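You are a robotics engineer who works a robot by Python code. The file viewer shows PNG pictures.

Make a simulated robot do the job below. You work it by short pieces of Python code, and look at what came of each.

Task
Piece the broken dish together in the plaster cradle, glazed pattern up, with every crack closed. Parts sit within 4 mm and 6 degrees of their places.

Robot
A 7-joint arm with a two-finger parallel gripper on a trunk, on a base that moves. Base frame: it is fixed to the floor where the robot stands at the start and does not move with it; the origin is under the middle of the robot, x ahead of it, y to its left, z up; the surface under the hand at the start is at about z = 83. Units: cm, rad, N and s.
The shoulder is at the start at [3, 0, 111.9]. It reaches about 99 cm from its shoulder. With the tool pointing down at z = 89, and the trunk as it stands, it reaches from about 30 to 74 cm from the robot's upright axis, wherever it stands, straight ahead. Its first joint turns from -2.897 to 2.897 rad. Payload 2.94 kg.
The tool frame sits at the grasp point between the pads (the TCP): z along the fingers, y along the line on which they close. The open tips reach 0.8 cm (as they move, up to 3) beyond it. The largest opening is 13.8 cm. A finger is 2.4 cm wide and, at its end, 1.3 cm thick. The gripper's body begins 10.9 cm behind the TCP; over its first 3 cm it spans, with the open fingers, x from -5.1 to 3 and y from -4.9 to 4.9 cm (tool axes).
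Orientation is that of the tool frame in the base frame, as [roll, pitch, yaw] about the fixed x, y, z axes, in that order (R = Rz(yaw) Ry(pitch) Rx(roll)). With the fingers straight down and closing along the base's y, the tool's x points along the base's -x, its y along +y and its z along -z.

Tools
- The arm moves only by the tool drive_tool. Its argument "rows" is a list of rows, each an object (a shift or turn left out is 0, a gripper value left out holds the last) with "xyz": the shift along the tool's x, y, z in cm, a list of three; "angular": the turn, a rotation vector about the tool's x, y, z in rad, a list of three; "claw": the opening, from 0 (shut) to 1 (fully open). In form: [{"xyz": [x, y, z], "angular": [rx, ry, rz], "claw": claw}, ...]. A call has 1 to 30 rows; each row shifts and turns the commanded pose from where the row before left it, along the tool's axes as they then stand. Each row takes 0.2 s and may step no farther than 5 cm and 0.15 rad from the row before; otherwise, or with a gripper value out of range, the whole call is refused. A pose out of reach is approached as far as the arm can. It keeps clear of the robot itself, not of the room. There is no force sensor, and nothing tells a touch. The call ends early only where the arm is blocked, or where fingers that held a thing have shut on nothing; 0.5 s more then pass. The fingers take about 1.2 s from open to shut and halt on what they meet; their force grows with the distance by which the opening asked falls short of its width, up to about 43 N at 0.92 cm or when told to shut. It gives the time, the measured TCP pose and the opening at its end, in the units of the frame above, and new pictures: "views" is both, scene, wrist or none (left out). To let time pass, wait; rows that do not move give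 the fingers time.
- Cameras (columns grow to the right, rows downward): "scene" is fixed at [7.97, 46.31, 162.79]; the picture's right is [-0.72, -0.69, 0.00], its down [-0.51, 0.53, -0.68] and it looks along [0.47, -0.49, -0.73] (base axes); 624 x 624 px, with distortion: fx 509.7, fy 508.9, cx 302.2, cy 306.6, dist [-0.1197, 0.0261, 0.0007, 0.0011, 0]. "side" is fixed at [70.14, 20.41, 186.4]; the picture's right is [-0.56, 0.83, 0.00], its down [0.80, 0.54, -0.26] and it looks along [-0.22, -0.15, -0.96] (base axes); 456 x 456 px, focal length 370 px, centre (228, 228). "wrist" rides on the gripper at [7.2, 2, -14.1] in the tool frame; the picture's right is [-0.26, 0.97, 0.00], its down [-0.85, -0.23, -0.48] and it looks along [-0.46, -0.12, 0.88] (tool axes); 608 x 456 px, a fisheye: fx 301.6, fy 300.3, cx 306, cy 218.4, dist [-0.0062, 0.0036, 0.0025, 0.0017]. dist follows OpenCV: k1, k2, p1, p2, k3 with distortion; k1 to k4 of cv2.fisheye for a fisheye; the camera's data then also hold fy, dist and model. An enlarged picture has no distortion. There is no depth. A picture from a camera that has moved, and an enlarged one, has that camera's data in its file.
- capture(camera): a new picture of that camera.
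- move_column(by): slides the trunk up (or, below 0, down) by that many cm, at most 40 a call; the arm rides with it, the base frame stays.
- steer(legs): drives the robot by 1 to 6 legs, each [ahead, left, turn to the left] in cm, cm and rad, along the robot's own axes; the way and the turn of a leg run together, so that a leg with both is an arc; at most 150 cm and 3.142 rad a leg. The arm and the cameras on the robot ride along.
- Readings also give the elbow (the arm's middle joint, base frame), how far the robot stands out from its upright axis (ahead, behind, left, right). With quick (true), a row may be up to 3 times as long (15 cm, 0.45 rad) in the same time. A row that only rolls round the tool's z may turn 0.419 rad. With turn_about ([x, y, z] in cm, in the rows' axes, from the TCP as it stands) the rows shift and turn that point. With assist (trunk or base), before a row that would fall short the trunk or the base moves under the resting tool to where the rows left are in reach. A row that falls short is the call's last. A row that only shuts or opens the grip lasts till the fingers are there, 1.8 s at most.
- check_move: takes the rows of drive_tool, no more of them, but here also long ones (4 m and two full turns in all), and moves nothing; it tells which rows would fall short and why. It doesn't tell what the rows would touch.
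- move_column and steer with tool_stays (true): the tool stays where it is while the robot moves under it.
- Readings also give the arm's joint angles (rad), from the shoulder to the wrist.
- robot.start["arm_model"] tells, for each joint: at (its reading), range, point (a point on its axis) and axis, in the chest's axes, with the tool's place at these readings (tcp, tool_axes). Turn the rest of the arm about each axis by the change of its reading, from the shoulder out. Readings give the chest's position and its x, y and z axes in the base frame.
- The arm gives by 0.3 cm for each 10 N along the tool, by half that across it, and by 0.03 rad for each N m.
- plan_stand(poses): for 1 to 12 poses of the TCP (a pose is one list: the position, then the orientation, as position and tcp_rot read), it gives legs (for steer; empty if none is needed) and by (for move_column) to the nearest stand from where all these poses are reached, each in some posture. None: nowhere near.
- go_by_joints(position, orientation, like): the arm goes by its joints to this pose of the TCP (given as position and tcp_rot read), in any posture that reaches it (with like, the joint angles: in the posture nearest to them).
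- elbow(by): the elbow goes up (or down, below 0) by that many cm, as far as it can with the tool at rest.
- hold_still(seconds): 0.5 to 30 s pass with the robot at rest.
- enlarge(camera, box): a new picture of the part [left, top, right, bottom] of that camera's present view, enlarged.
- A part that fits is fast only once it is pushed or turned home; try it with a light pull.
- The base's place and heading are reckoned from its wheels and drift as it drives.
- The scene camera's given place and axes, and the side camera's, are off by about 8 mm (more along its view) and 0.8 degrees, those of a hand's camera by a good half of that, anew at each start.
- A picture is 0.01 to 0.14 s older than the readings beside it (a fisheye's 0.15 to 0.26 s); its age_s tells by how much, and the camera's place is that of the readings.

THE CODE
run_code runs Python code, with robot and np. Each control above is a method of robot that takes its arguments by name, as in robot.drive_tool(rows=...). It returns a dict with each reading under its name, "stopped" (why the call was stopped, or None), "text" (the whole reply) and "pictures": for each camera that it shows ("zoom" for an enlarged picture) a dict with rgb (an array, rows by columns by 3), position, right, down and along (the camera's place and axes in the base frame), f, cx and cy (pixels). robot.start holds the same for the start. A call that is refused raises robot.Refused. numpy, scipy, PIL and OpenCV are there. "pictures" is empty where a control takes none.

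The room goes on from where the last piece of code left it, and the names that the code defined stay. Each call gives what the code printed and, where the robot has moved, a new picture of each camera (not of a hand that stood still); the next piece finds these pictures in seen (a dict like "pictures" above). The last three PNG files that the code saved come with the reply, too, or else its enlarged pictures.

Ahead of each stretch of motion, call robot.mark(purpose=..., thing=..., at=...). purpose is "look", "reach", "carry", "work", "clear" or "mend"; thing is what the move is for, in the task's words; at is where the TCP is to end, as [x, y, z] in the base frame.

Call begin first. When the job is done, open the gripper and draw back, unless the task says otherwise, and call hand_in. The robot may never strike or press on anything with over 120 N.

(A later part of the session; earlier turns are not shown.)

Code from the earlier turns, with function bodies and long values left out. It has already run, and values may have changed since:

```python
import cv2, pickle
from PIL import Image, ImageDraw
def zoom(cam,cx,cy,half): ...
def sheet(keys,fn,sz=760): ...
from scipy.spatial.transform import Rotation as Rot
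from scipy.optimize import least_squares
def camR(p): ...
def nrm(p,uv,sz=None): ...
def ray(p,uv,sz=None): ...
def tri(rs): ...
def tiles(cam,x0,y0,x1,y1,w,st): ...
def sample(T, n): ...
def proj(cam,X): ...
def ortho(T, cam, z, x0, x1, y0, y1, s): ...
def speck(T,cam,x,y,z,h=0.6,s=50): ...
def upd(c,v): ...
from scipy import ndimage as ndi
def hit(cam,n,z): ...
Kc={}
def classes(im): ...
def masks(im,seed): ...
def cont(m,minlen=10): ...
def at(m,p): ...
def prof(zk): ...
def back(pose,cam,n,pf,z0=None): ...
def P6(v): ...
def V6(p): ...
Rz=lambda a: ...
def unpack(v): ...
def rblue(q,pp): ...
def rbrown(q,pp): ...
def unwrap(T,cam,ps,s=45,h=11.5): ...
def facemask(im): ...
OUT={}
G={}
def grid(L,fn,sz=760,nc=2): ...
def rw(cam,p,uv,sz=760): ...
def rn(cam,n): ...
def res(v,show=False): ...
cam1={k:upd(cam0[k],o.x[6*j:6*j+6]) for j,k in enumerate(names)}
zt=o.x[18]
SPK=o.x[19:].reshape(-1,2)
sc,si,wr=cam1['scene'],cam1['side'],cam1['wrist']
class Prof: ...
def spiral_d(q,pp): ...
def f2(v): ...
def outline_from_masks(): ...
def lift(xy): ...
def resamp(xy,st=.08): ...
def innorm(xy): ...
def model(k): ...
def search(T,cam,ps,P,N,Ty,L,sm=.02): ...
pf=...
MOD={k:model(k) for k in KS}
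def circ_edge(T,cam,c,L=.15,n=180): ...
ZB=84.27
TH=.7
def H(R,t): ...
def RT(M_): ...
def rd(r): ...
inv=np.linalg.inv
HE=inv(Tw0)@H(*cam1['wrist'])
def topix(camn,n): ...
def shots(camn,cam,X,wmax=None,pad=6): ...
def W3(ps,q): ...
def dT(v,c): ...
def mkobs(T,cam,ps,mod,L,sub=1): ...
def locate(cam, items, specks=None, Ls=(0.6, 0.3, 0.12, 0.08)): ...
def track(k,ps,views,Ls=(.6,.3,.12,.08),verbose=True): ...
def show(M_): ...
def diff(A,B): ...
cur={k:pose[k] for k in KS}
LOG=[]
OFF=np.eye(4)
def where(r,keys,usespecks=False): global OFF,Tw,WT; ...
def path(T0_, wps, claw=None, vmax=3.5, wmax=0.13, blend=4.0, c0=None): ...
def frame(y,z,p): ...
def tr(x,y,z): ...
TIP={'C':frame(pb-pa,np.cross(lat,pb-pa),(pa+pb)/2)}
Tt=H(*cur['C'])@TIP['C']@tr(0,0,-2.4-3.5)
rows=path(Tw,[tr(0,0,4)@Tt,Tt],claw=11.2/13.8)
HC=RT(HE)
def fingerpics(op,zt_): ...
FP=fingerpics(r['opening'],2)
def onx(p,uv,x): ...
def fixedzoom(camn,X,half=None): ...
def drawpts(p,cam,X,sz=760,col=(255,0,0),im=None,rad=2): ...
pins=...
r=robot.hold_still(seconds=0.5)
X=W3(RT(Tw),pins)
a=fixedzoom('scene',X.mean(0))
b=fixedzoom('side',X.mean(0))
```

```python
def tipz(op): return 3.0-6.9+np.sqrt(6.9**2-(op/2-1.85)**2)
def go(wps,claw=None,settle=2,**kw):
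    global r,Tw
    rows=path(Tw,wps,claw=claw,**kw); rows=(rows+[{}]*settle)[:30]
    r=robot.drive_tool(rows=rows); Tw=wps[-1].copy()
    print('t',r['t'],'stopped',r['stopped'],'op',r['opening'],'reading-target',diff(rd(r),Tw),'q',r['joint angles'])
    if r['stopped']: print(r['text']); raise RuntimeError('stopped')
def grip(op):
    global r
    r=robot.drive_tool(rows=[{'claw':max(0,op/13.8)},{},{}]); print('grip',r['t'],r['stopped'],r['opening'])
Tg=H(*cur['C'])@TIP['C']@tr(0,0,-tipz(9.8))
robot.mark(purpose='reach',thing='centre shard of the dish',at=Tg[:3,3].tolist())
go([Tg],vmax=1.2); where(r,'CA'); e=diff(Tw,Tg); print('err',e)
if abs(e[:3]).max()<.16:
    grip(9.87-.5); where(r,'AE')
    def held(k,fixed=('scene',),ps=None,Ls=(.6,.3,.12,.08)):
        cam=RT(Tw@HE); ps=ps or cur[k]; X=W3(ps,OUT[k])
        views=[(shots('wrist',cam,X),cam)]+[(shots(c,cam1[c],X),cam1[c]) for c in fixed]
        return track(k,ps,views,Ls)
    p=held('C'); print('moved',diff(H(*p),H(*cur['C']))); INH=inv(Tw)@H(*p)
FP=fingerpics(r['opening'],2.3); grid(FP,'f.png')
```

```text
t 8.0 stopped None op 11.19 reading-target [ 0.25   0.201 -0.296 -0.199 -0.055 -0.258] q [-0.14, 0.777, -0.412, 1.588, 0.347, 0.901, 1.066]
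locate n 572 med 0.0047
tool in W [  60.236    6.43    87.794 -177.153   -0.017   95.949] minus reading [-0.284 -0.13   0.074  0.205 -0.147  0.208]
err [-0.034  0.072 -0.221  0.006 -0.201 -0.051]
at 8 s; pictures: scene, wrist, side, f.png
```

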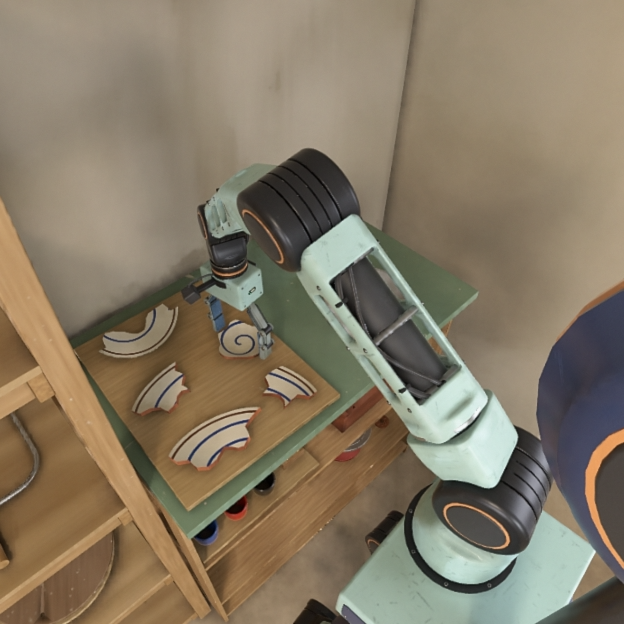

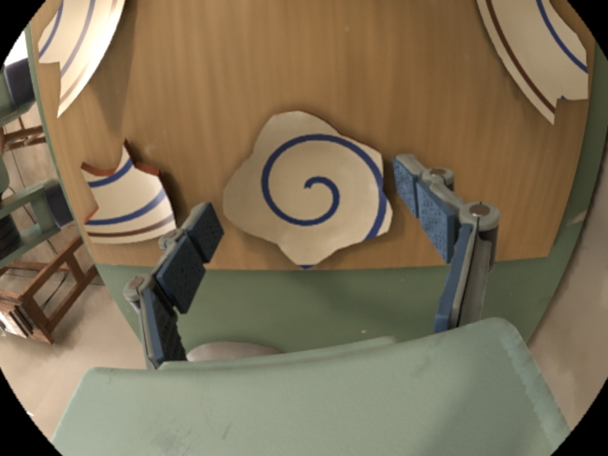

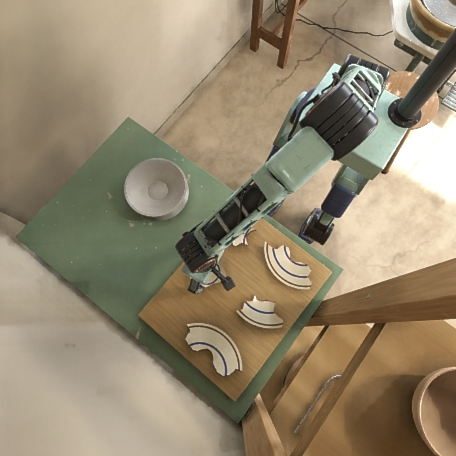

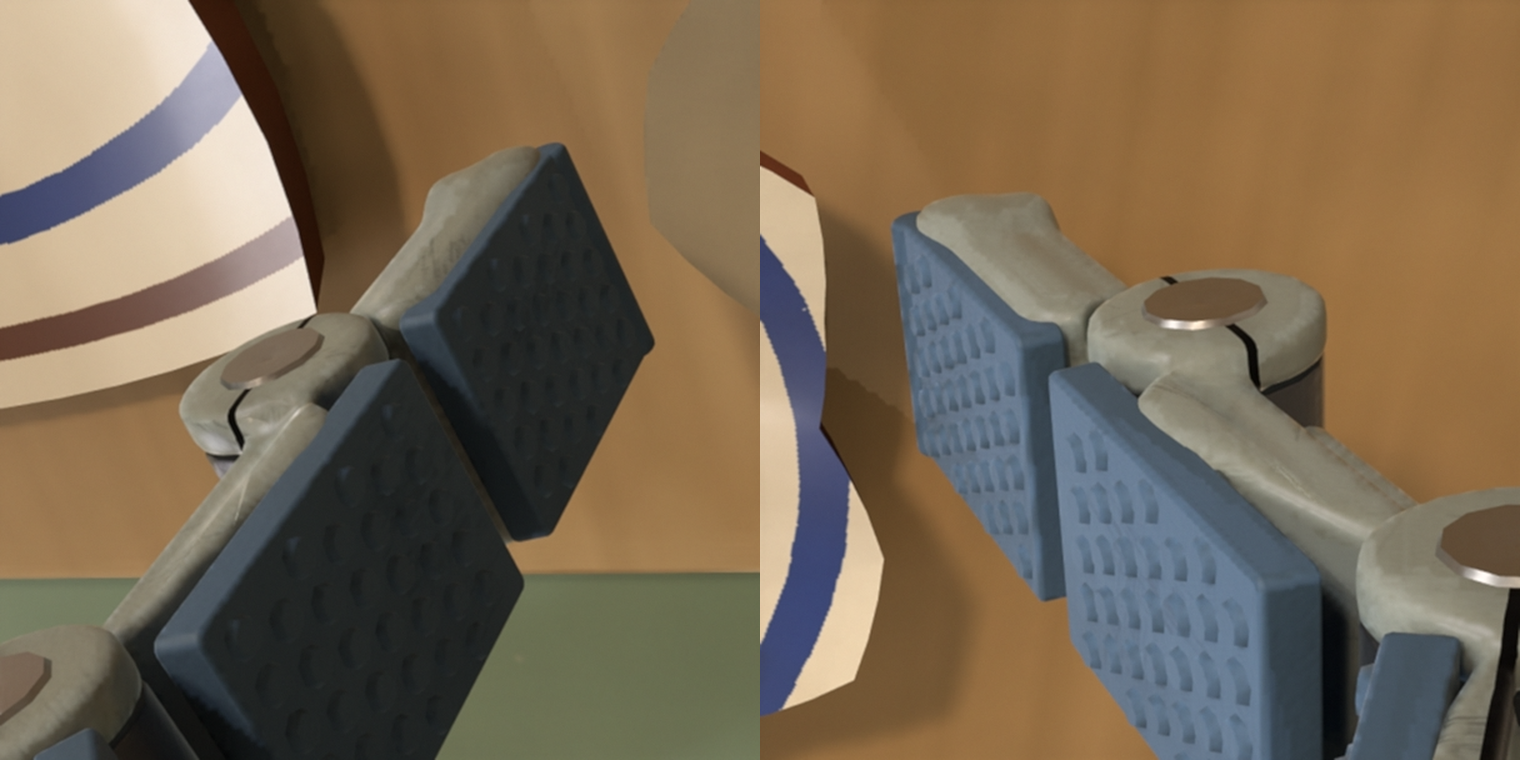

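```python
Tprev=LOG[-2][1]@inv(HE)
Tc=Tt@inv(Tprev)@Tg   # chain of commanded poses
print('act-cmd',diff(Tprev,Tt),diff(Tw,Tc))
def go(wps,claw=None,settle=2,base=None,**kw):
    global r,Tw,Tc
    B=Tw if base is None else base
    rows=path(B,wps,claw=claw,**kw); rows=(rows+[{}]*settle)[:30]
    r=robot.drive_tool(rows=rows); Tc=Tc@inv(B)@wps[-1]; Tw=wps[-1].copy()
    print('t',r['t'],'stopped',r['stopped'],'op',r['opening'],'reading-target',diff(rd(r),Tw),'q',r['joint angles'],r['trunk travel left (down, up)'])
    if r['stopped']: print(r['text']); raise RuntimeError('stopped')
def held(k,fixed=('scene',),ps=None,Ls=(.6,.3,.12,.08)):
    global VW
    cam=RT(Tw@HE); ps=ps or cur[k]; X=W3(ps,OUT[k])
    VW=[(shots('wrist',cam,X),cam)]+[(shots(c,cam1[c],X),cam1[c]) for c in fixed]
    return track(k,ps,VW,Ls)
go([tr(0,0,.2)@Tw],claw=(9.87-.5)/13.8,settle=4); where(r,'AE'); print('err',diff(Tw,Tg),'act-cmd',diff(Tw,Tc))
p=held('C'); print('moved',diff(H(*p),H(*cur['C']))); INH=inv(Tw)@H(*p)
FP=fingerpics(r['opening'],2.3); grid(FP,'f.png')
```

```text
act-cmd [ 0.048 -0.06   0.328 -0.191 -0.091  0.184] [ 0.02  -0.002  0.106 -0.186 -0.292  0.133]
t 9.8 stopped None op 9.91 reading-target [ 0.354 -0.04  -0.054 -0.205  0.147 -0.208] q [-0.14, 0.775, -0.414, 1.588, 0.346, 0.904, 1.068] [-34.0, 11.4]
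locate n 650 med 0.0047
tool in W [  60.262    6.416   88.007 -177.171   -0.066   95.946] minus reading [-0.328  0.026  0.067  0.255 -0.159  0.205]
err [-0.009  0.057 -0.009  0.056 -0.214 -0.054] act-cmd [ 0.045 -0.015  0.119 -0.135 -0.305  0.13 ]
track C n [604, 516] of 770 med 0.0057
moved [ 0.071 -0.007  0.059  0.084 -0.102 -0.064]
at 10 s; pictures: scene, wrist, side, f.png
```

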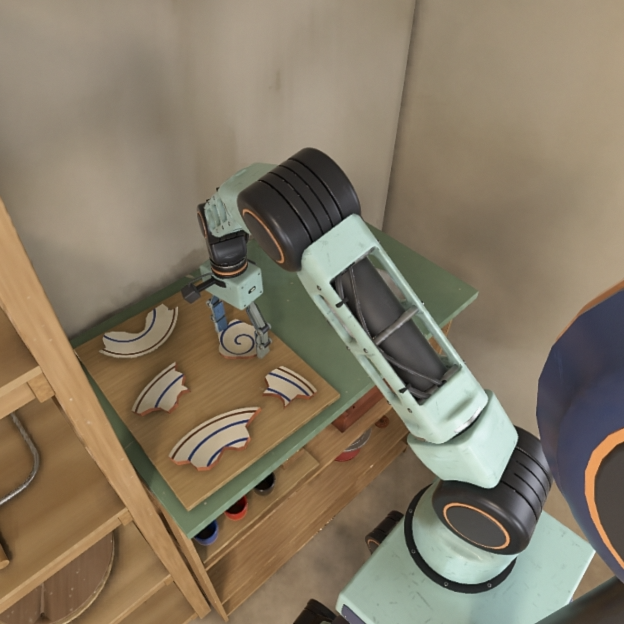

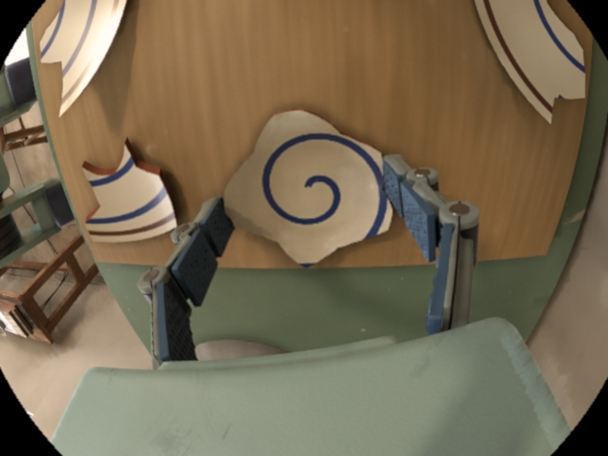

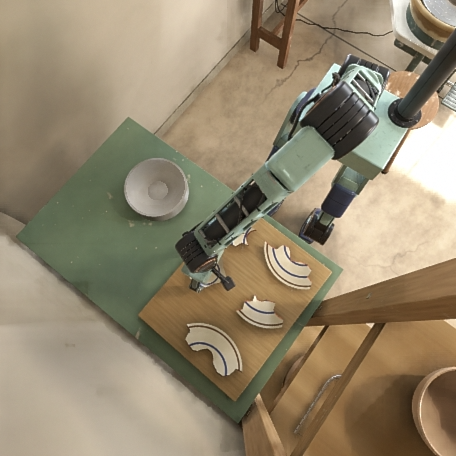

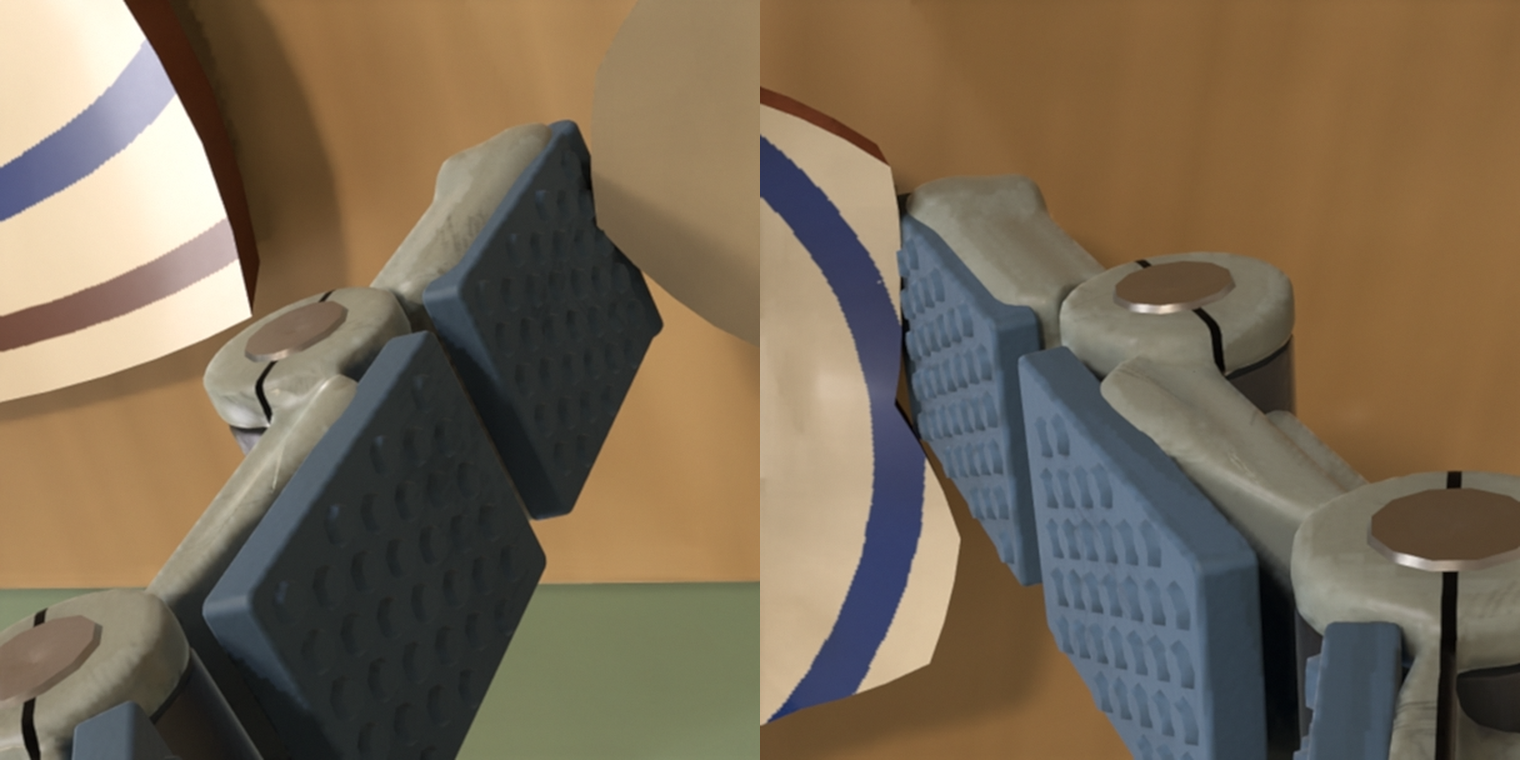

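```python
print('pins',onx(FP[0],(296,329),1.333),onx(FP[1],(413,283),1.333),tipz(9.91)-3.63)
KC=np.array([49.383,-19.166,84.68]); PSI=np.radians(60)
DISH=H(Rz(PSI),KC+[0,0,TH])
Tp=tr(0,0,2.6)@DISH@inv(INH)
robot.mark(purpose='carry',thing='centre shard of the dish',at=(Tp[:3,3]-[0,0,2]).tolist())
a=tr(0,0,7.5)@Tw; b=tr(0,0,4.5)@Tp
go([a,b,Tp],vmax=2.8,base=Tc)
def locateK(cam,T,items=(),Ls=(.6,.3,.12,.08),verbose=True):
    for L in Ls:
        Xs=[];PL=[];ns=0
        for x,y in SPK:
            X_=np.array([x,y,zt])
            if np.hypot(x-KC[0],y-KC[1])>24: continue
            n,im,pk=speck(T,cam,x,y,zt,h=max(.6,L*1.5))
            med=np.median(im.reshape(-1,3),0)
            if n is None or pk<20 or (im.sum(-1)==0).any() or not(med[1]>med[0]>med[2]) or (np.abs(im[[0,-1]].astype(int)-med).max()>30) or (np.abs(im[:,[0,-1]].astype(int)-med).max()>30): continue
            d=np.r_[n,1]; a=np.cross(d,[0,1,0]);a/=np.linalg.norm(a);b=np.cross(d,a);b/=np.linalg.norm(b)
            Xs.append(np.array([X_,X_]*15));PL.append(np.array([a,b]*15));ns+=1
        # outer top circle where green lies beyond it
        c=Kc['out']; a=np.linspace(0,2*np.pi,240,endpoint=False); s=np.arange(-L-.15,L+.15,.01); u=np.c_[np.cos(a),np.sin(a),0*a]
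        im=sample(T,proj(cam,c[:3]+u[:,None]*(c[3]+s)[None,:,None])).astype(float)+1
        gr=ndi.gaussian_filter1d(im[...,1]/im[...,0],2,axis=1); br=ndi.gaussian_filter1d(im[...,2]/im[...,1],2,axis=1)
        ok=(np.roll(gr,10,1)<.97)&(np.roll(gr,10,1)>.8)&(np.roll(br,10,1)>.84)&(np.roll(gr,-10,1)>1.01)&(np.roll(br,-10,1)<.85)
        g=-ndi.gaussian_filter1d(im[...,0]+im[...,2],2.5,axis=1,order=1)*100*(abs(s)<=L)*ok; j=g.argmax(1); m=g.max(1)>250
        e=(c[:3]+u*(c[3]+s[j])[:,None])[m]; tg=np.c_[-u[:,1],u[:,0],0*a][m]
        pl=np.cross((e-cam[1])@cam[0],tg@cam[0]); pl/=np.linalg.norm(pl,axis=1)[:,None]; Xs.append((c[:3]+u*c[3])[m]);PL.append(pl)
        for T_,ps,mod in items:
            q,pl,Ty=mkobs(T_,cam,ps,mod,L,2); Xs.append(W3(ps,q));PL.append(pl)
        Xs=np.vstack(Xs);PL=np.vstack(PL);c=Xs.mean(0)
        def f(v):
            R,t=RT(dT(v,c)@H(*cam)); return np.r_[(((Xs-t)@R)*PL).sum(1),v[:3]*1,v[3:]*.02]
        o=least_squares(f,np.zeros(6),loss='cauchy',f_scale=L/4); cam=RT(dT(o.x,c)@H(*cam))
    print('locateK specks',ns,'circle',m.sum(),'n',len(Xs),'med',np.median(abs(o.fun)).round(4),'speck res',o.fun[:30*ns].reshape(-1,30)[:,:2].ravel()); return cam
def whereK(keys=''):
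    global Tw,OFF,WK
    cam=RT(OFF@rd(r)@HE); X=np.c_[SPK,np.full(len(SPK),zt)]; X=X[np.linalg.norm(X[:,:2]-KC[:2],axis=1)<20]
    a=np.linspace(0,6.28,60); X=np.vstack([X,KC+np.c_[11*np.cos(a),11*np.sin(a),0*a+5]])
    WK=shots('wrist',cam,X,wmax=190,pad=14)
    cam=locateK(cam,WK,[(WK,cur[k],MOD[k]) for k in keys])
    Tw=H(*cam)@inv(HE); LOG.append(({k:v for k,v in r.items() if k!='pictures'},H(*cam))); print('tool in W',show(Tw),'minus reading',diff(Tw,rd(r)),'act-cmd',diff(Tw,Tc))
    OFF=H(np.eye(3),Tw[:3,3]-rd(r)[:3,3])
whereK()
p=track('C',RT(Tw@INH),[(WK,RT(Tw@HE))]); print('slip',diff(H(*p),Tw@INH),'vs dish',diff(H(*p),DISH))
Image.fromarray(ortho(WK,RT(Tw@HE),zt,30,72,-40,2,20)).save('f.png')
```

```text
pins [ 1.333 -6.248 -1.337] [ 1.333  6.279 -1.342] -1.368102970675345
t 14.1 stopped None op 9.91 reading-target [-0.043  0.082  0.082 -0.404 -0.09  -0.396] q [0.476, 0.658, -0.258, 1.644, 0.141, 0.841, -0.354] [-34.0, 11.4]
locateK specks 5 circle 200 n 350 med 0.0005 speck res [-0.003  0.001 -0.003 -0.003  0.001 -0.001  0.001  0.001  0.004 -0.001]
tool in W [  48.883  -19.334   91.308 -176.957    0.185  155.761] minus reading [-0.087  0.026  0.268  0.224  0.01   0.146] act-cmd [-0.13   0.108  0.35  -0.18  -0.08  -0.249]
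track C n [661] of 770 med 0.0049
slip [ 0.001  0.001 -0.005 -0.101 -0.028  0.026] vs dish [-0.124  0.098  2.945 -0.281 -0.108 -0.224]
at 14 s; pictures: scene, wrist, side, f.png
```

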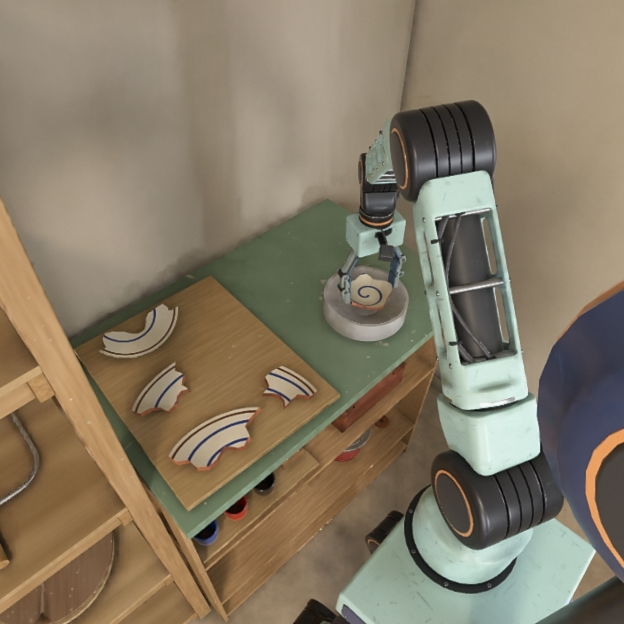

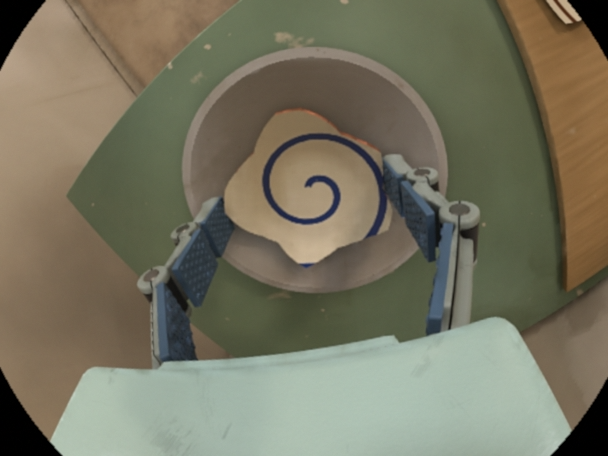

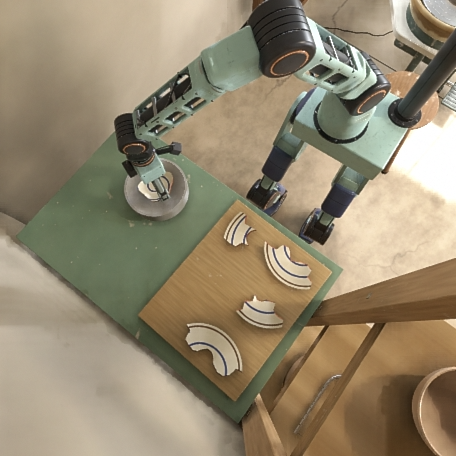

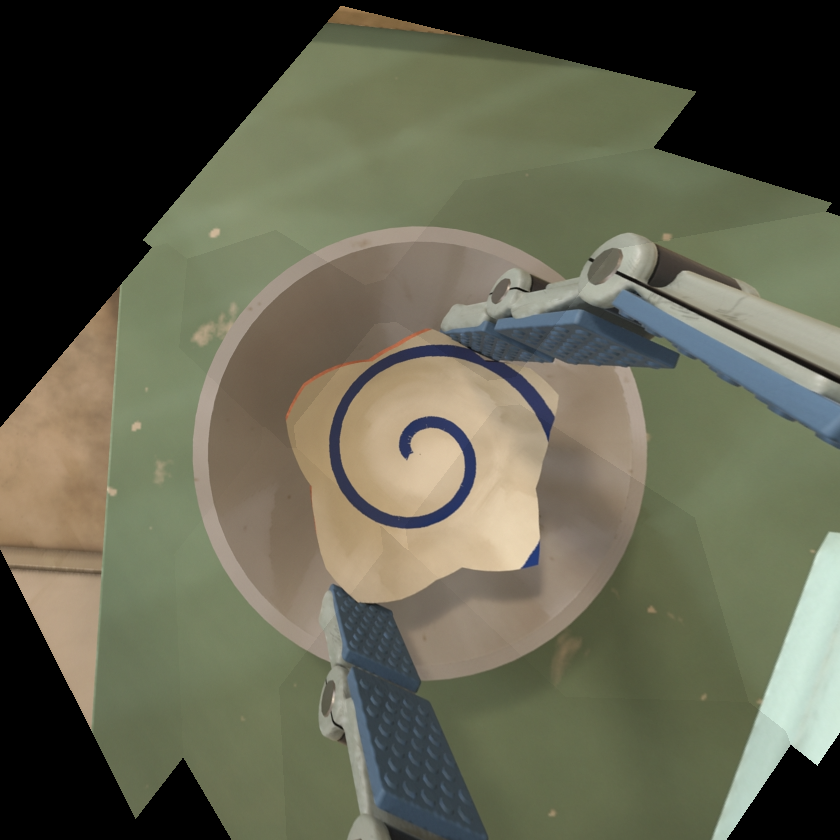

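```python
INH=inv(Tw)@H(*p)
def cradle_z(X):
    rr=np.linalg.norm(X[...,:2]-KC[:2],axis=-1); return np.where(rr>8.93,zt,np.minimum(KC[2]+.6*np.maximum(0,rr-2.975),87.89))
def fingerpts(op,th=1.3):
    return [np.array([[x,sg*(op/2+y),tipz(op)-z] for x in np.linspace(-1.2,1.2,9) for y in np.linspace(0,th,5) for z in (0,.4,.8)]) for sg in(-1,1)]
T_=DISH@inv(INH)
for op in(9.91,10.25):
    for th in(1.3,.9): print(op,th,[(cradle_z(W3(RT(T_),f_))-W3(RT(T_),f_)[:,2]).max() for f_ in fingerpts(op,th)])
Tp=tr(0,0,.72)@T_
go([tr(0,0,.15)@Tp],vmax=.9)
whereK(); print(diff(Tw@INH,DISH))
```

```text
9.91 1.3 [np.float64(0.6313249247941854), np.float64(0.6416916498460523)]
9.91 0.9 [np.float64(0.4168212134140248), np.float64(0.3898199419916608)]
10.25 1.3 [np.float64(0.6315569784961212), np.float64(0.6630438562941947)]
10.25 0.9 [np.float64(0.41679671836453736), np.float64(0.4107350313092297)]
t 15.4 stopped None op 9.91 reading-target [ 0.207  0.047  0.018 -0.12  -0.103  0.147] q [0.489, 0.698, -0.246, 1.635, 0.15, 0.815, -0.368] [-34.0, 11.4]
locateK specks 5 circle 194 n 344 med 0.0009 speck res [-0.004  0.001 -0.002  0.001 -0.006 -0.004  0.004  0.002  0.003 -0.001]
tool in W [  49.01   -19.417   89.317 -177.478   -0.106  156.227] minus reading [-0.21  -0.017  0.067  0.434  0.05   0.096] act-cmd [-0.131  0.131  0.435  0.134 -0.134 -0.007]
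[-0.002  0.048  0.957  0.314 -0.054  0.242]
at 15 s; pictures: scene, wrist, side, 154_zoom.png, 155_zoom.png, 156_zoom.png
```

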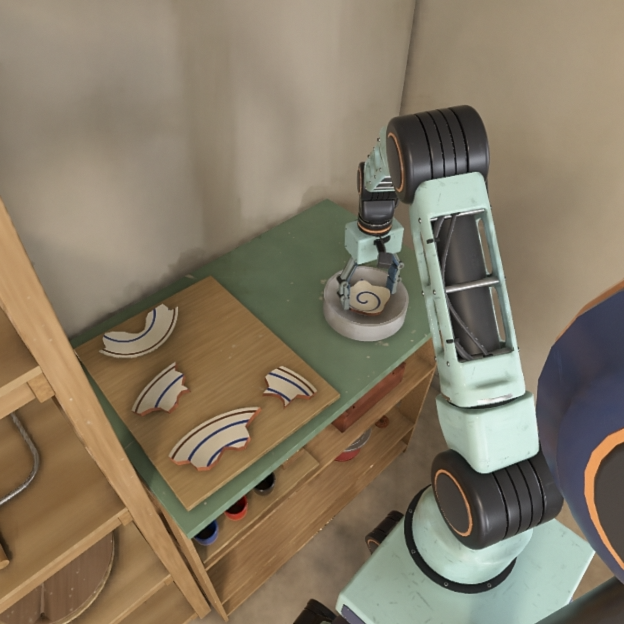

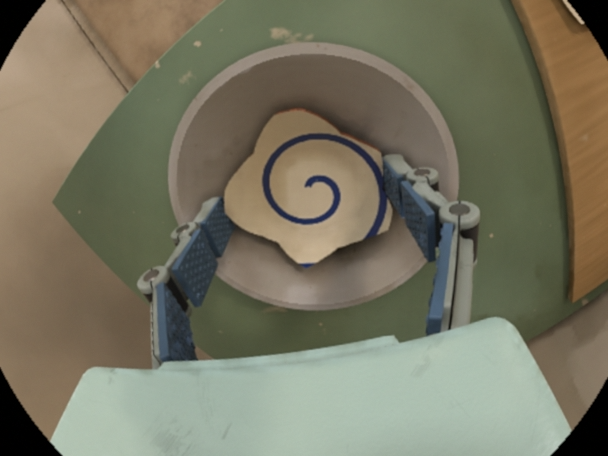

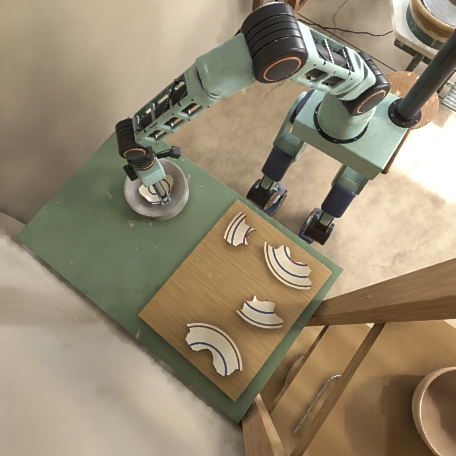

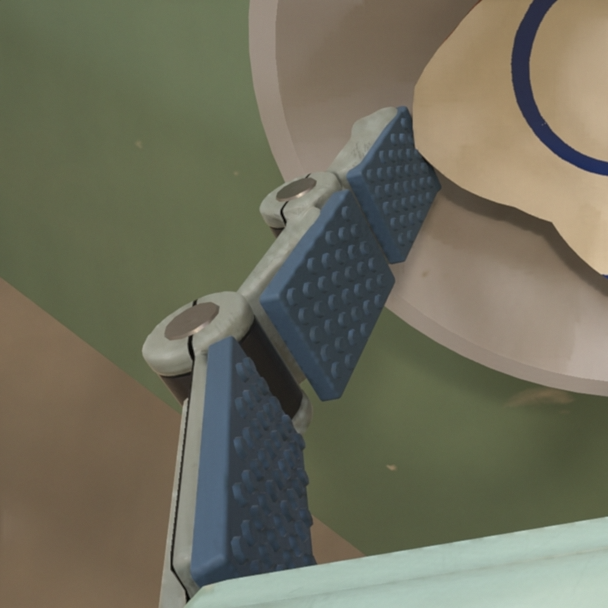

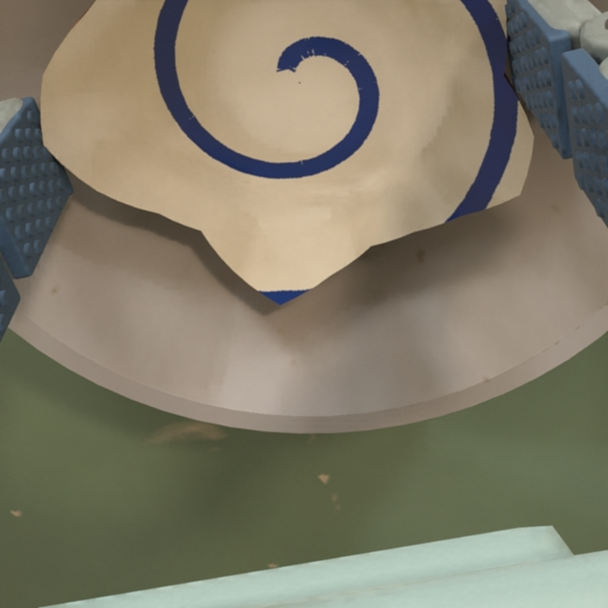

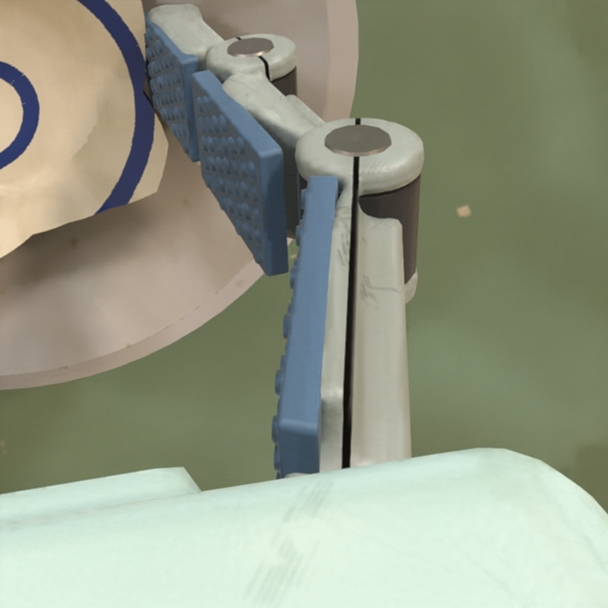

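```python
go([tr(0,-.04,-.33)@Tw],settle=0)
robot.mark(purpose='clear',thing='centre shard of the dish',at=Tw[:3,3].tolist())
grip(10.35)
whereK()
cur['C']=track('C',RT(DISH),[(WK,RT(Tw@HE)),(shots('scene',sc,W3(RT(DISH),OUT['C'])),sc)]); print('vs dish',diff(H(*cur['C']),DISH), 'hand',diff(Tw@INH,DISH))
a=fixedzoom('scene',KC+[0,0,2]); Image.fromarray(drawpts(a,sc,W3(cur['C'],OUT['C'][::4]),rad=1)).save('f.png')
```

```text
t 16.1 stopped None op 9.91 reading-target [ 0.16  -0.043 -0.207 -0.352 -0.149  0.018] q [0.492, 0.705, -0.244, 1.634, 0.152, 0.81, -0.37] [-34.0, 11.4]
grip 17.3 None 10.3
locateK specks 5 circle 195 n 345 med 0.0006 speck res [-0.004  0.001 -0.004 -0.001 -0.003 -0.001  0.005 -0.001  0.005 -0.002]
tool in W [  49.095  -19.448   89.004 -177.311   -0.071  156.241] minus reading [-0.085  0.042  0.224  0.185  0.184 -0.005] act-cmd [-0.045  0.141  0.452 -0.033 -0.098  0.007]
track C n [681, 474] of 770 med 0.0047
vs dish [-0.026 -0.056  0.02  -0.328  0.238 -1.28 ] hand [ 0.081  0.009  0.642  0.146 -0.018  0.256]
at 17 s; pictures: scene, wrist, side, f.png
```

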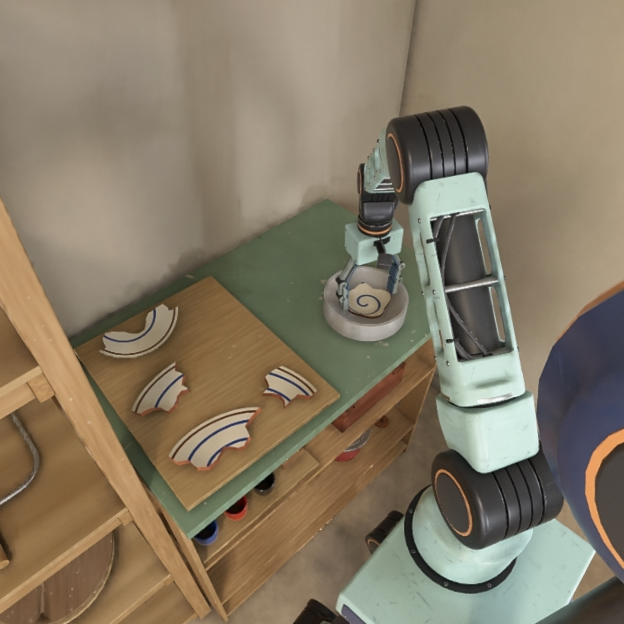

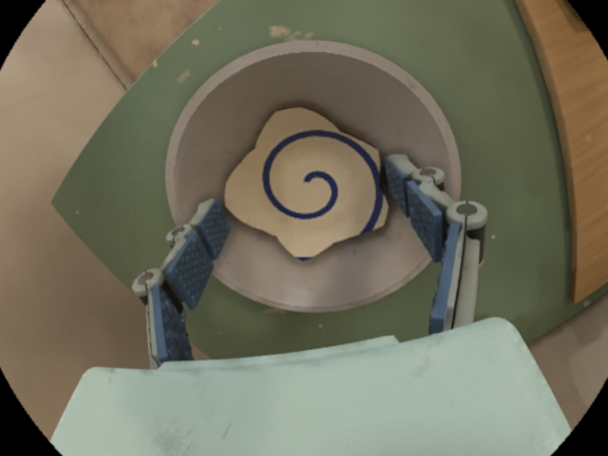

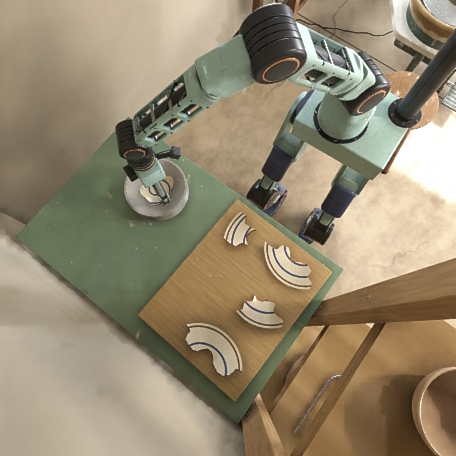

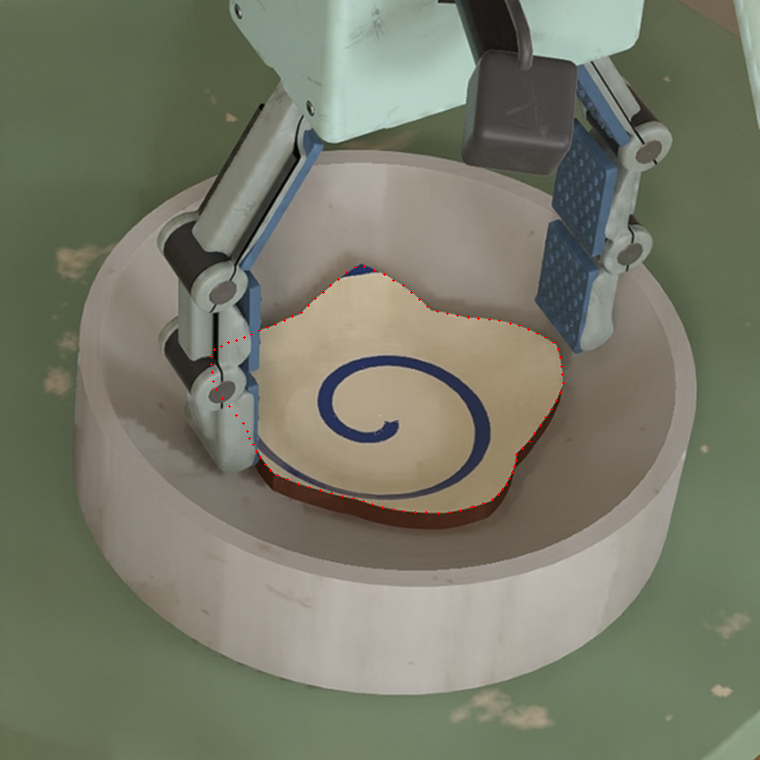

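```python
PSI=np.radians(58.72); DISH=H(Rz(PSI),KC+[0,0,TH+.01])
def sidepts(k): return np.vstack([OUT[k]-[0,0,d] for d in np.linspace(0,TH,8)])
def mkgrip(k,ydir,beta,pt,tol=.04):
    y=np.array(ydir,float); y/=np.linalg.norm(y); out=np.cross(y,[0,0,1]); out*=np.sign(out[:2]@np.array(pt[:2]))/np.linalg.norm(out)
    b=np.radians(beta); F=frame(y,out*np.sin(b)-np.array([0,0,np.cos(b)]),pt)
    sp=sidepts(k); q=W3(RT(inv(F)),sp); m=(abs(q[:,0])<=1.2)&(q[:,2]<=0); lo,hi=q[m,1].min(),q[m,1].max()
    for nm,mm in(('-',m&(q[:,1]<lo+tol)),('+',m&(q[:,1]>hi-tol))): print(' contact',nm,q[mm][:,[0,2]].min(0),q[mm][:,[0,2]].max(0),sp[mm].mean(0))
    F=F@tr(0,(lo+hi)/2,0); w=hi-lo; T_=F@tr(0,0,-tipz(w))
    print(k,'w',w,'board clr',[round(W3(RT(H(*cur[k])@T_),f_)[:,2].min()-ZB,3) for f_ in fingerpts(w)],
      'cradle clr',[round((W3(RT(DISH@T_),f_)[:,2]-cradle_z(W3(RT(DISH@T_),f_))).min(),3) for f_ in fingerpts(w)])
    print('  pick',show(H(*cur[k])@T_),'place',show(DISH@T_))
    return T_,w
GR={}
GR['A']=mkgrip('A',[-.08,-1,0],18,[-8.3,.2,3.2])
GR['D']=mkgrip('D',[0,-1,0],20,[8.05,-1,3.25])
def chk(T0_,wps):
    rows=[];a=T0_
    for b in wps:
        d=inv(a)@b; rows.append({'xyz':d[:3,3].tolist(),'angular':Rot.from_matrix(d[:3,:3]).as_rotvec().tolist()}); a=b
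    return robot.check_move(rows=rows)['text']
up=tr(0,0,8); seq=[up@Tw]
for k in 'AD':
    a=H(*cur[k])@GR[k][0]; b=DISH@GR[k][0]; seq+=[up@a,a,up@a,up@b,b,up@b]
print(chk(Tw,seq))
```

```text
contact - [-1.181 -0.738] [ 0.276 -0.003] [-8.304  4.903  3.673]
 contact + [ 0.583 -0.66 ] [ 1.2   -0.033] [-7.683 -4.461  3.26 ]
A w 9.31324127200634 board clr [np.float64(0.711), np.float64(-0.088)] cradle clr [np.float64(0.329), np.float64(0.329)]
  pick [  46.423    5.913   87.235 -175.569  -12.974   88.674] place [ 45.299 -25.526  90.876 180.     18.     54.146]
 contact - [-0.645 -0.785] [ 1.188 -0.001] [8.231 5.204 3.713]
 contact + [-0.436 -1.329] [-0.116 -0.663] [ 7.45  -7.236  4.092]
D w 12.475370288802486 board clr [np.float64(1.009), np.float64(-0.02)] cradle clr [np.float64(0.34), np.float64(5.129)]
  pick [  63.462   24.769   86.431 -175.642   10.597   21.531] place [ 54.178 -13.23   89.979 180.    -20.     58.72 ]
every row is in reach
at 17 s; pictures: scene, wrist, side
```

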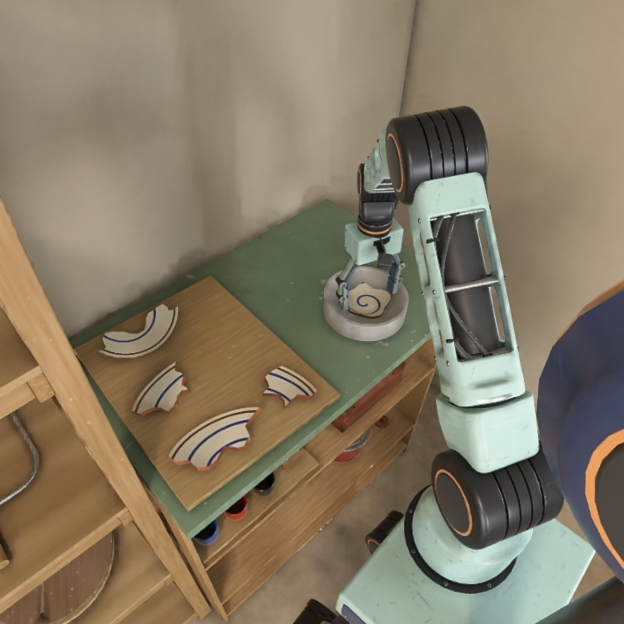

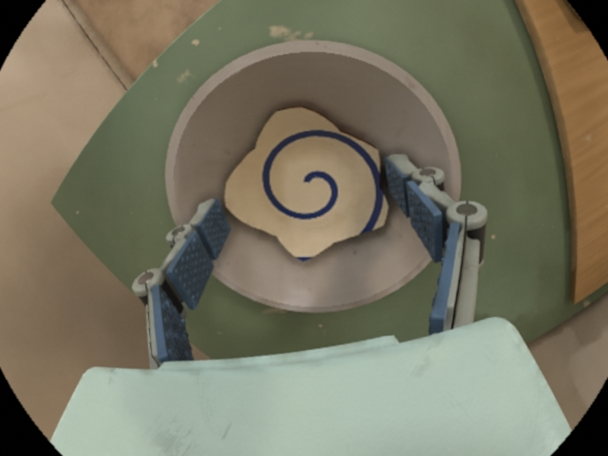

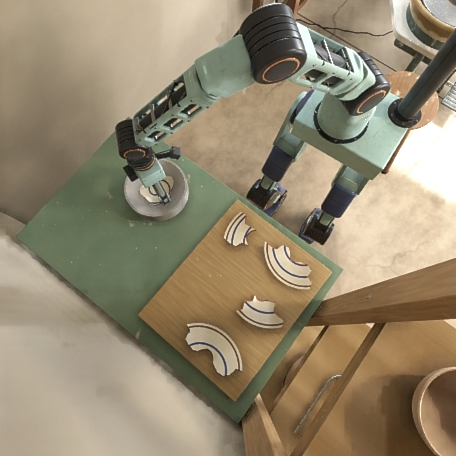

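```python
GR['A']=mkgrip('A',[-.08,-1,.02],27,[-8.25,.2,3.2])
GR['D']=mkgrip('D',[0,-1,.03],27,[8.05,-1,3.3])
```

```text
contact - [-1.175 -0.522] [ 0.182 -0.051] [-8.19   4.889  3.67 ]
 contact + [ 0.382 -0.737] [ 1.177 -0.097] [-7.702 -4.456  3.24 ]
A w 9.298963166010957 board clr [np.float64(0.925), np.float64(0.121)] cradle clr [np.float64(0.132), np.float64(0.174)]
  pick [  46.432    6.329   87.319 -175.636   -3.961   88.85 ] place [ 45.533 -25.202  90.734 179.736  26.999  53.564]
 contact - [-0.576 -0.594] [ 1.172 -0.048] [8.143 5.202 3.697]
 contact + [-0.458 -1.299] [-0.061 -0.656] [ 7.45  -7.236  4.092]
D w 12.464998755732218 board clr [np.float64(1.203), np.float64(0.163)] cradle clr [np.float64(0.215), np.float64(5.083)]
  pick [  63.328   24.708   86.499 -175.659    3.558   21.779] place [ 54.098 -13.37   89.964 179.602 -26.997  59.596]
at 17 s; pictures: none, as the robot has not moved
```

```python
Tg=H(*cur['A'])@GR['A'][0]; Tt=Tg@tr(0,0,-2.2)
robot.mark(purpose='reach',thing='smallest rim shard of the dish',at=Tg[:3,3].tolist())
go([tr(0,0,5.5)@Tw,tr(0,0,4)@Tt,Tt],claw=10.8/13.8,c0=.3,base=Tc)
where(r,'AB'); print('err',diff(Tw,Tt),'act-cmd',diff(Tw,Tc))
def quiet(): Image.new('RGB',(8,8)).save('q.png')
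quiet()
```

```text
t 21.0 stopped None op 10.83 reading-target [ 0.283  0.346  0.153 -0.299 -0.255 -0.059] q [-0.129, 0.487, -0.442, 2.061, 0.361, 0.756, 1.03] [-34.0, 11.4]
locate n 392 med 0.0038
tool in W [  46.739    6.273   89.729 -175.917   -3.724   88.921] minus reading [-0.141 -0.247  0.069  0.057 -0.02   0.111]
err [ 0.142  0.099  0.222 -0.242 -0.275  0.052] act-cmd [ 0.142  0.099  0.222 -0.242 -0.275  0.052]
at 21 s; pictures: scene, wrist, side, q.png
```

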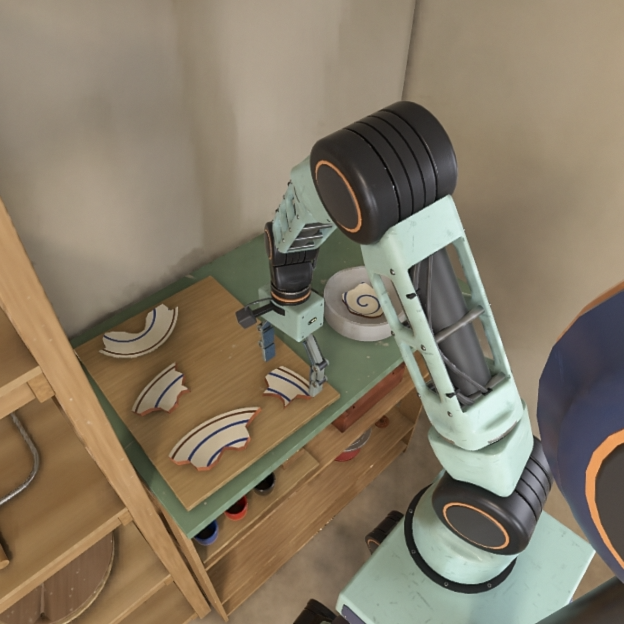

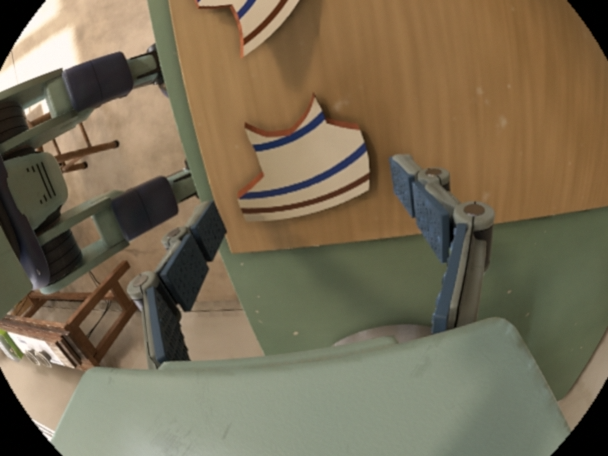

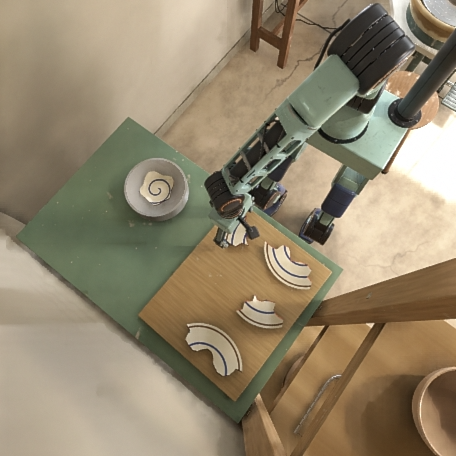

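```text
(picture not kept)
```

```python
go([Tg],vmax=1.0); where(r,'AB'); e=diff(Tw,Tg); print('err',e,'act-cmd',diff(Tw,Tc))
if abs(e[:3]).max()<.1: grip(GR['A'][1]-.45)
else: go([Tg],claw=(GR['A'][1]-.45)/13.8,settle=4)
cam=RT(Tw@HE); p=track('A',cur['A'],[(shots('wrist',cam,W3(cur['A'],OUT['A'])),cam)]); INH=inv(Tw)@H(*p)
def pdiff(k,A,B):
    c=np.r_[OUT[k].mean(0),1]; d=diff(A,B); d[:3]=(A@c-B@c)[:3]; return d
print('moved',pdiff('A',H(*p),H(*cur['A'])))
FP=fingerpics(r['opening'],2.3); grid(FP,'f.png',sz=600)
```

```text
t 22.5 stopped None op 10.83 reading-target [ 0.008  0.191 -0.049 -0.004  0.196 -0.085] q [-0.101, 0.534, -0.414, 2.073, 0.398, 0.709, 0.993] [-34.0, 11.4]
locate n 347 med 0.0038
tool in W [  46.352    6.317   87.401 -175.46    -4.155   88.899] minus reading [-0.088 -0.203  0.131  0.201 -0.025  0.147]
err [-0.08  -0.013  0.082  0.197  0.172  0.062] act-cmd [ 0.073  0.076  0.302 -0.045 -0.104  0.114]
grip 23.7 None 9.31
track A n [545] of 664 med 0.0036
moved [-0.089 -0.008 -0.058 -0.267  0.535  0.069]
at 24 s; pictures: scene, wrist, side, f.png
```

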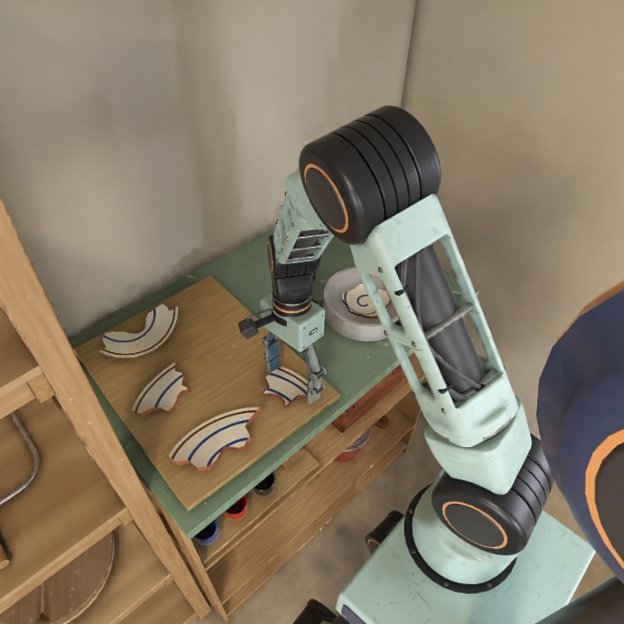

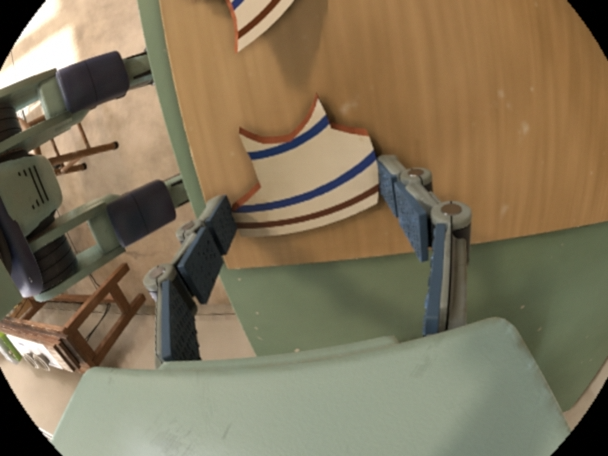

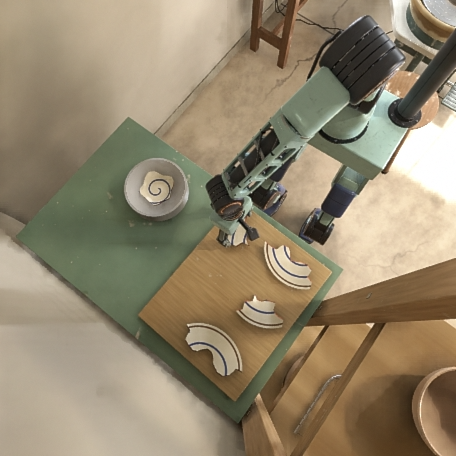

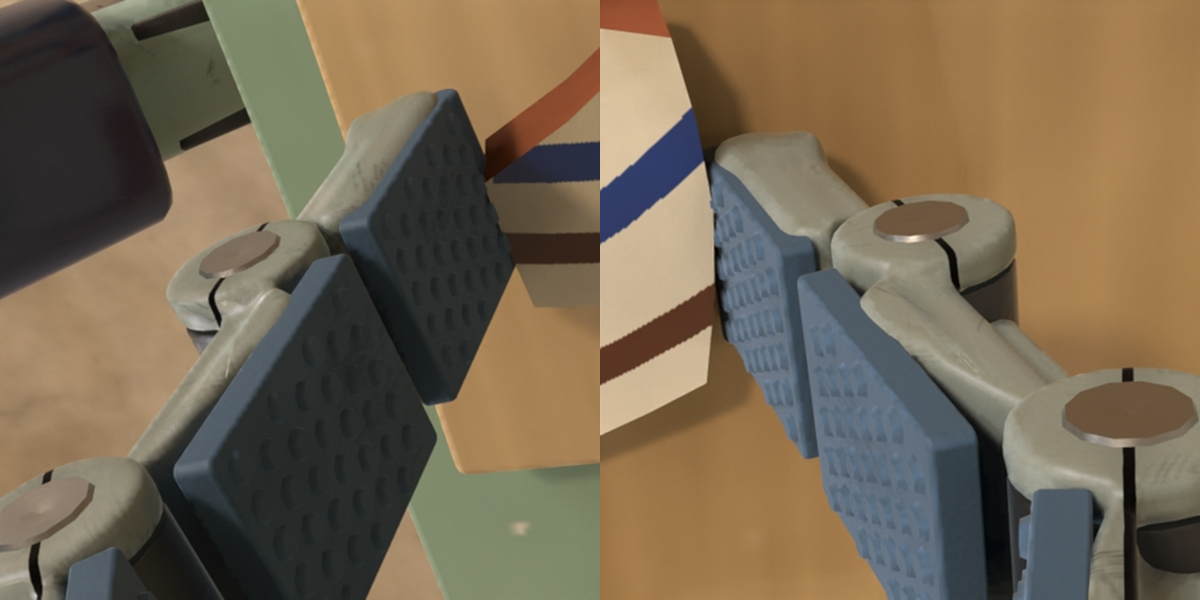

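```python
PHI={'A':180,'B':262,'D':-8,'E':91}
def slot(k,out=0,up=0):
    a=np.radians(PHI[k]); return DISH@tr(out*np.cos(a),out*np.sin(a),up)
def pathclr(k,B,wps,**kw):
    T_=B.copy(); L=[]
    for row in path(B,wps,**kw):
        T_=T_@H(Rot.from_rotvec(row['angular']).as_matrix(),row['xyz']); X=W3(RT(T_@INH),OUT[k]-[0,0,TH]); rr=np.linalg.norm(X[:,:2]-KC[:2],axis=1)
        L.append((X[:,2]-np.where(rr<11,DISH[2,3]+pf(rr),ZB)).min())
    return np.round(L,1)
Tp=slot('A',.4,1.8)@inv(INH); wps=[tr(0,0,10)@Tc,tr(0,1,4.5)@Tp,Tp]; c=pathclr('A',Tc,wps,vmax=2.8); print(c)
if c[3:-3].min()>1.5:
    robot.mark(purpose='carry',thing='smallest rim shard of the dish',at=(DISH@inv(INH))[:3,3].tolist())
    go(wps,vmax=2.8,base=Tc)
    whereK('C')
    p=track('A',RT(Tw@INH),[(WK,RT(Tw@HE))]); print('slip',pdiff('A',H(*p),Tw@INH),'in dish',pdiff('A',inv(DISH)@H(*p),np.eye(4)))
quiet()
```

```text
[-0.   0.9  2.4  4.5  7.1  9.   9.5  9.3  9.1  8.9  4.1  3.6  2.4  2.8  4.   5.1  5.8  5.3  3.7  2.2  1.2  0.9]
t 28.6 stopped None op 9.31 reading-target [ 0.191 -0.105  0.314 -0.054  0.019 -0.163] q [0.073, 0.836, -0.775, 1.606, 0.11, 0.85, 1.48] [-34.0, 11.4]
locateK specks 4 circle 148 n 606 med 0.003 speck res [-0.     0.001  0.002  0.001 -0.001  0.001  0.001  0.001]
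tool in W [ 45.356 -25.306  92.983 179.295  26.477  53.591] minus reading [-0.174  0.284  0.013  0.034 -0.135  0.178] act-cmd [ 0.017  0.179  0.327 -0.019 -0.116  0.014]
track A n [428] of 664 med 0.0038
slip [ 0.007  0.006  0.011  0.052 -0.    -0.036] in dish [-0.228  0.071  2.138 -0.082 -0.088 -0.022]
at 29 s; pictures: scene, wrist, side, q.png
```

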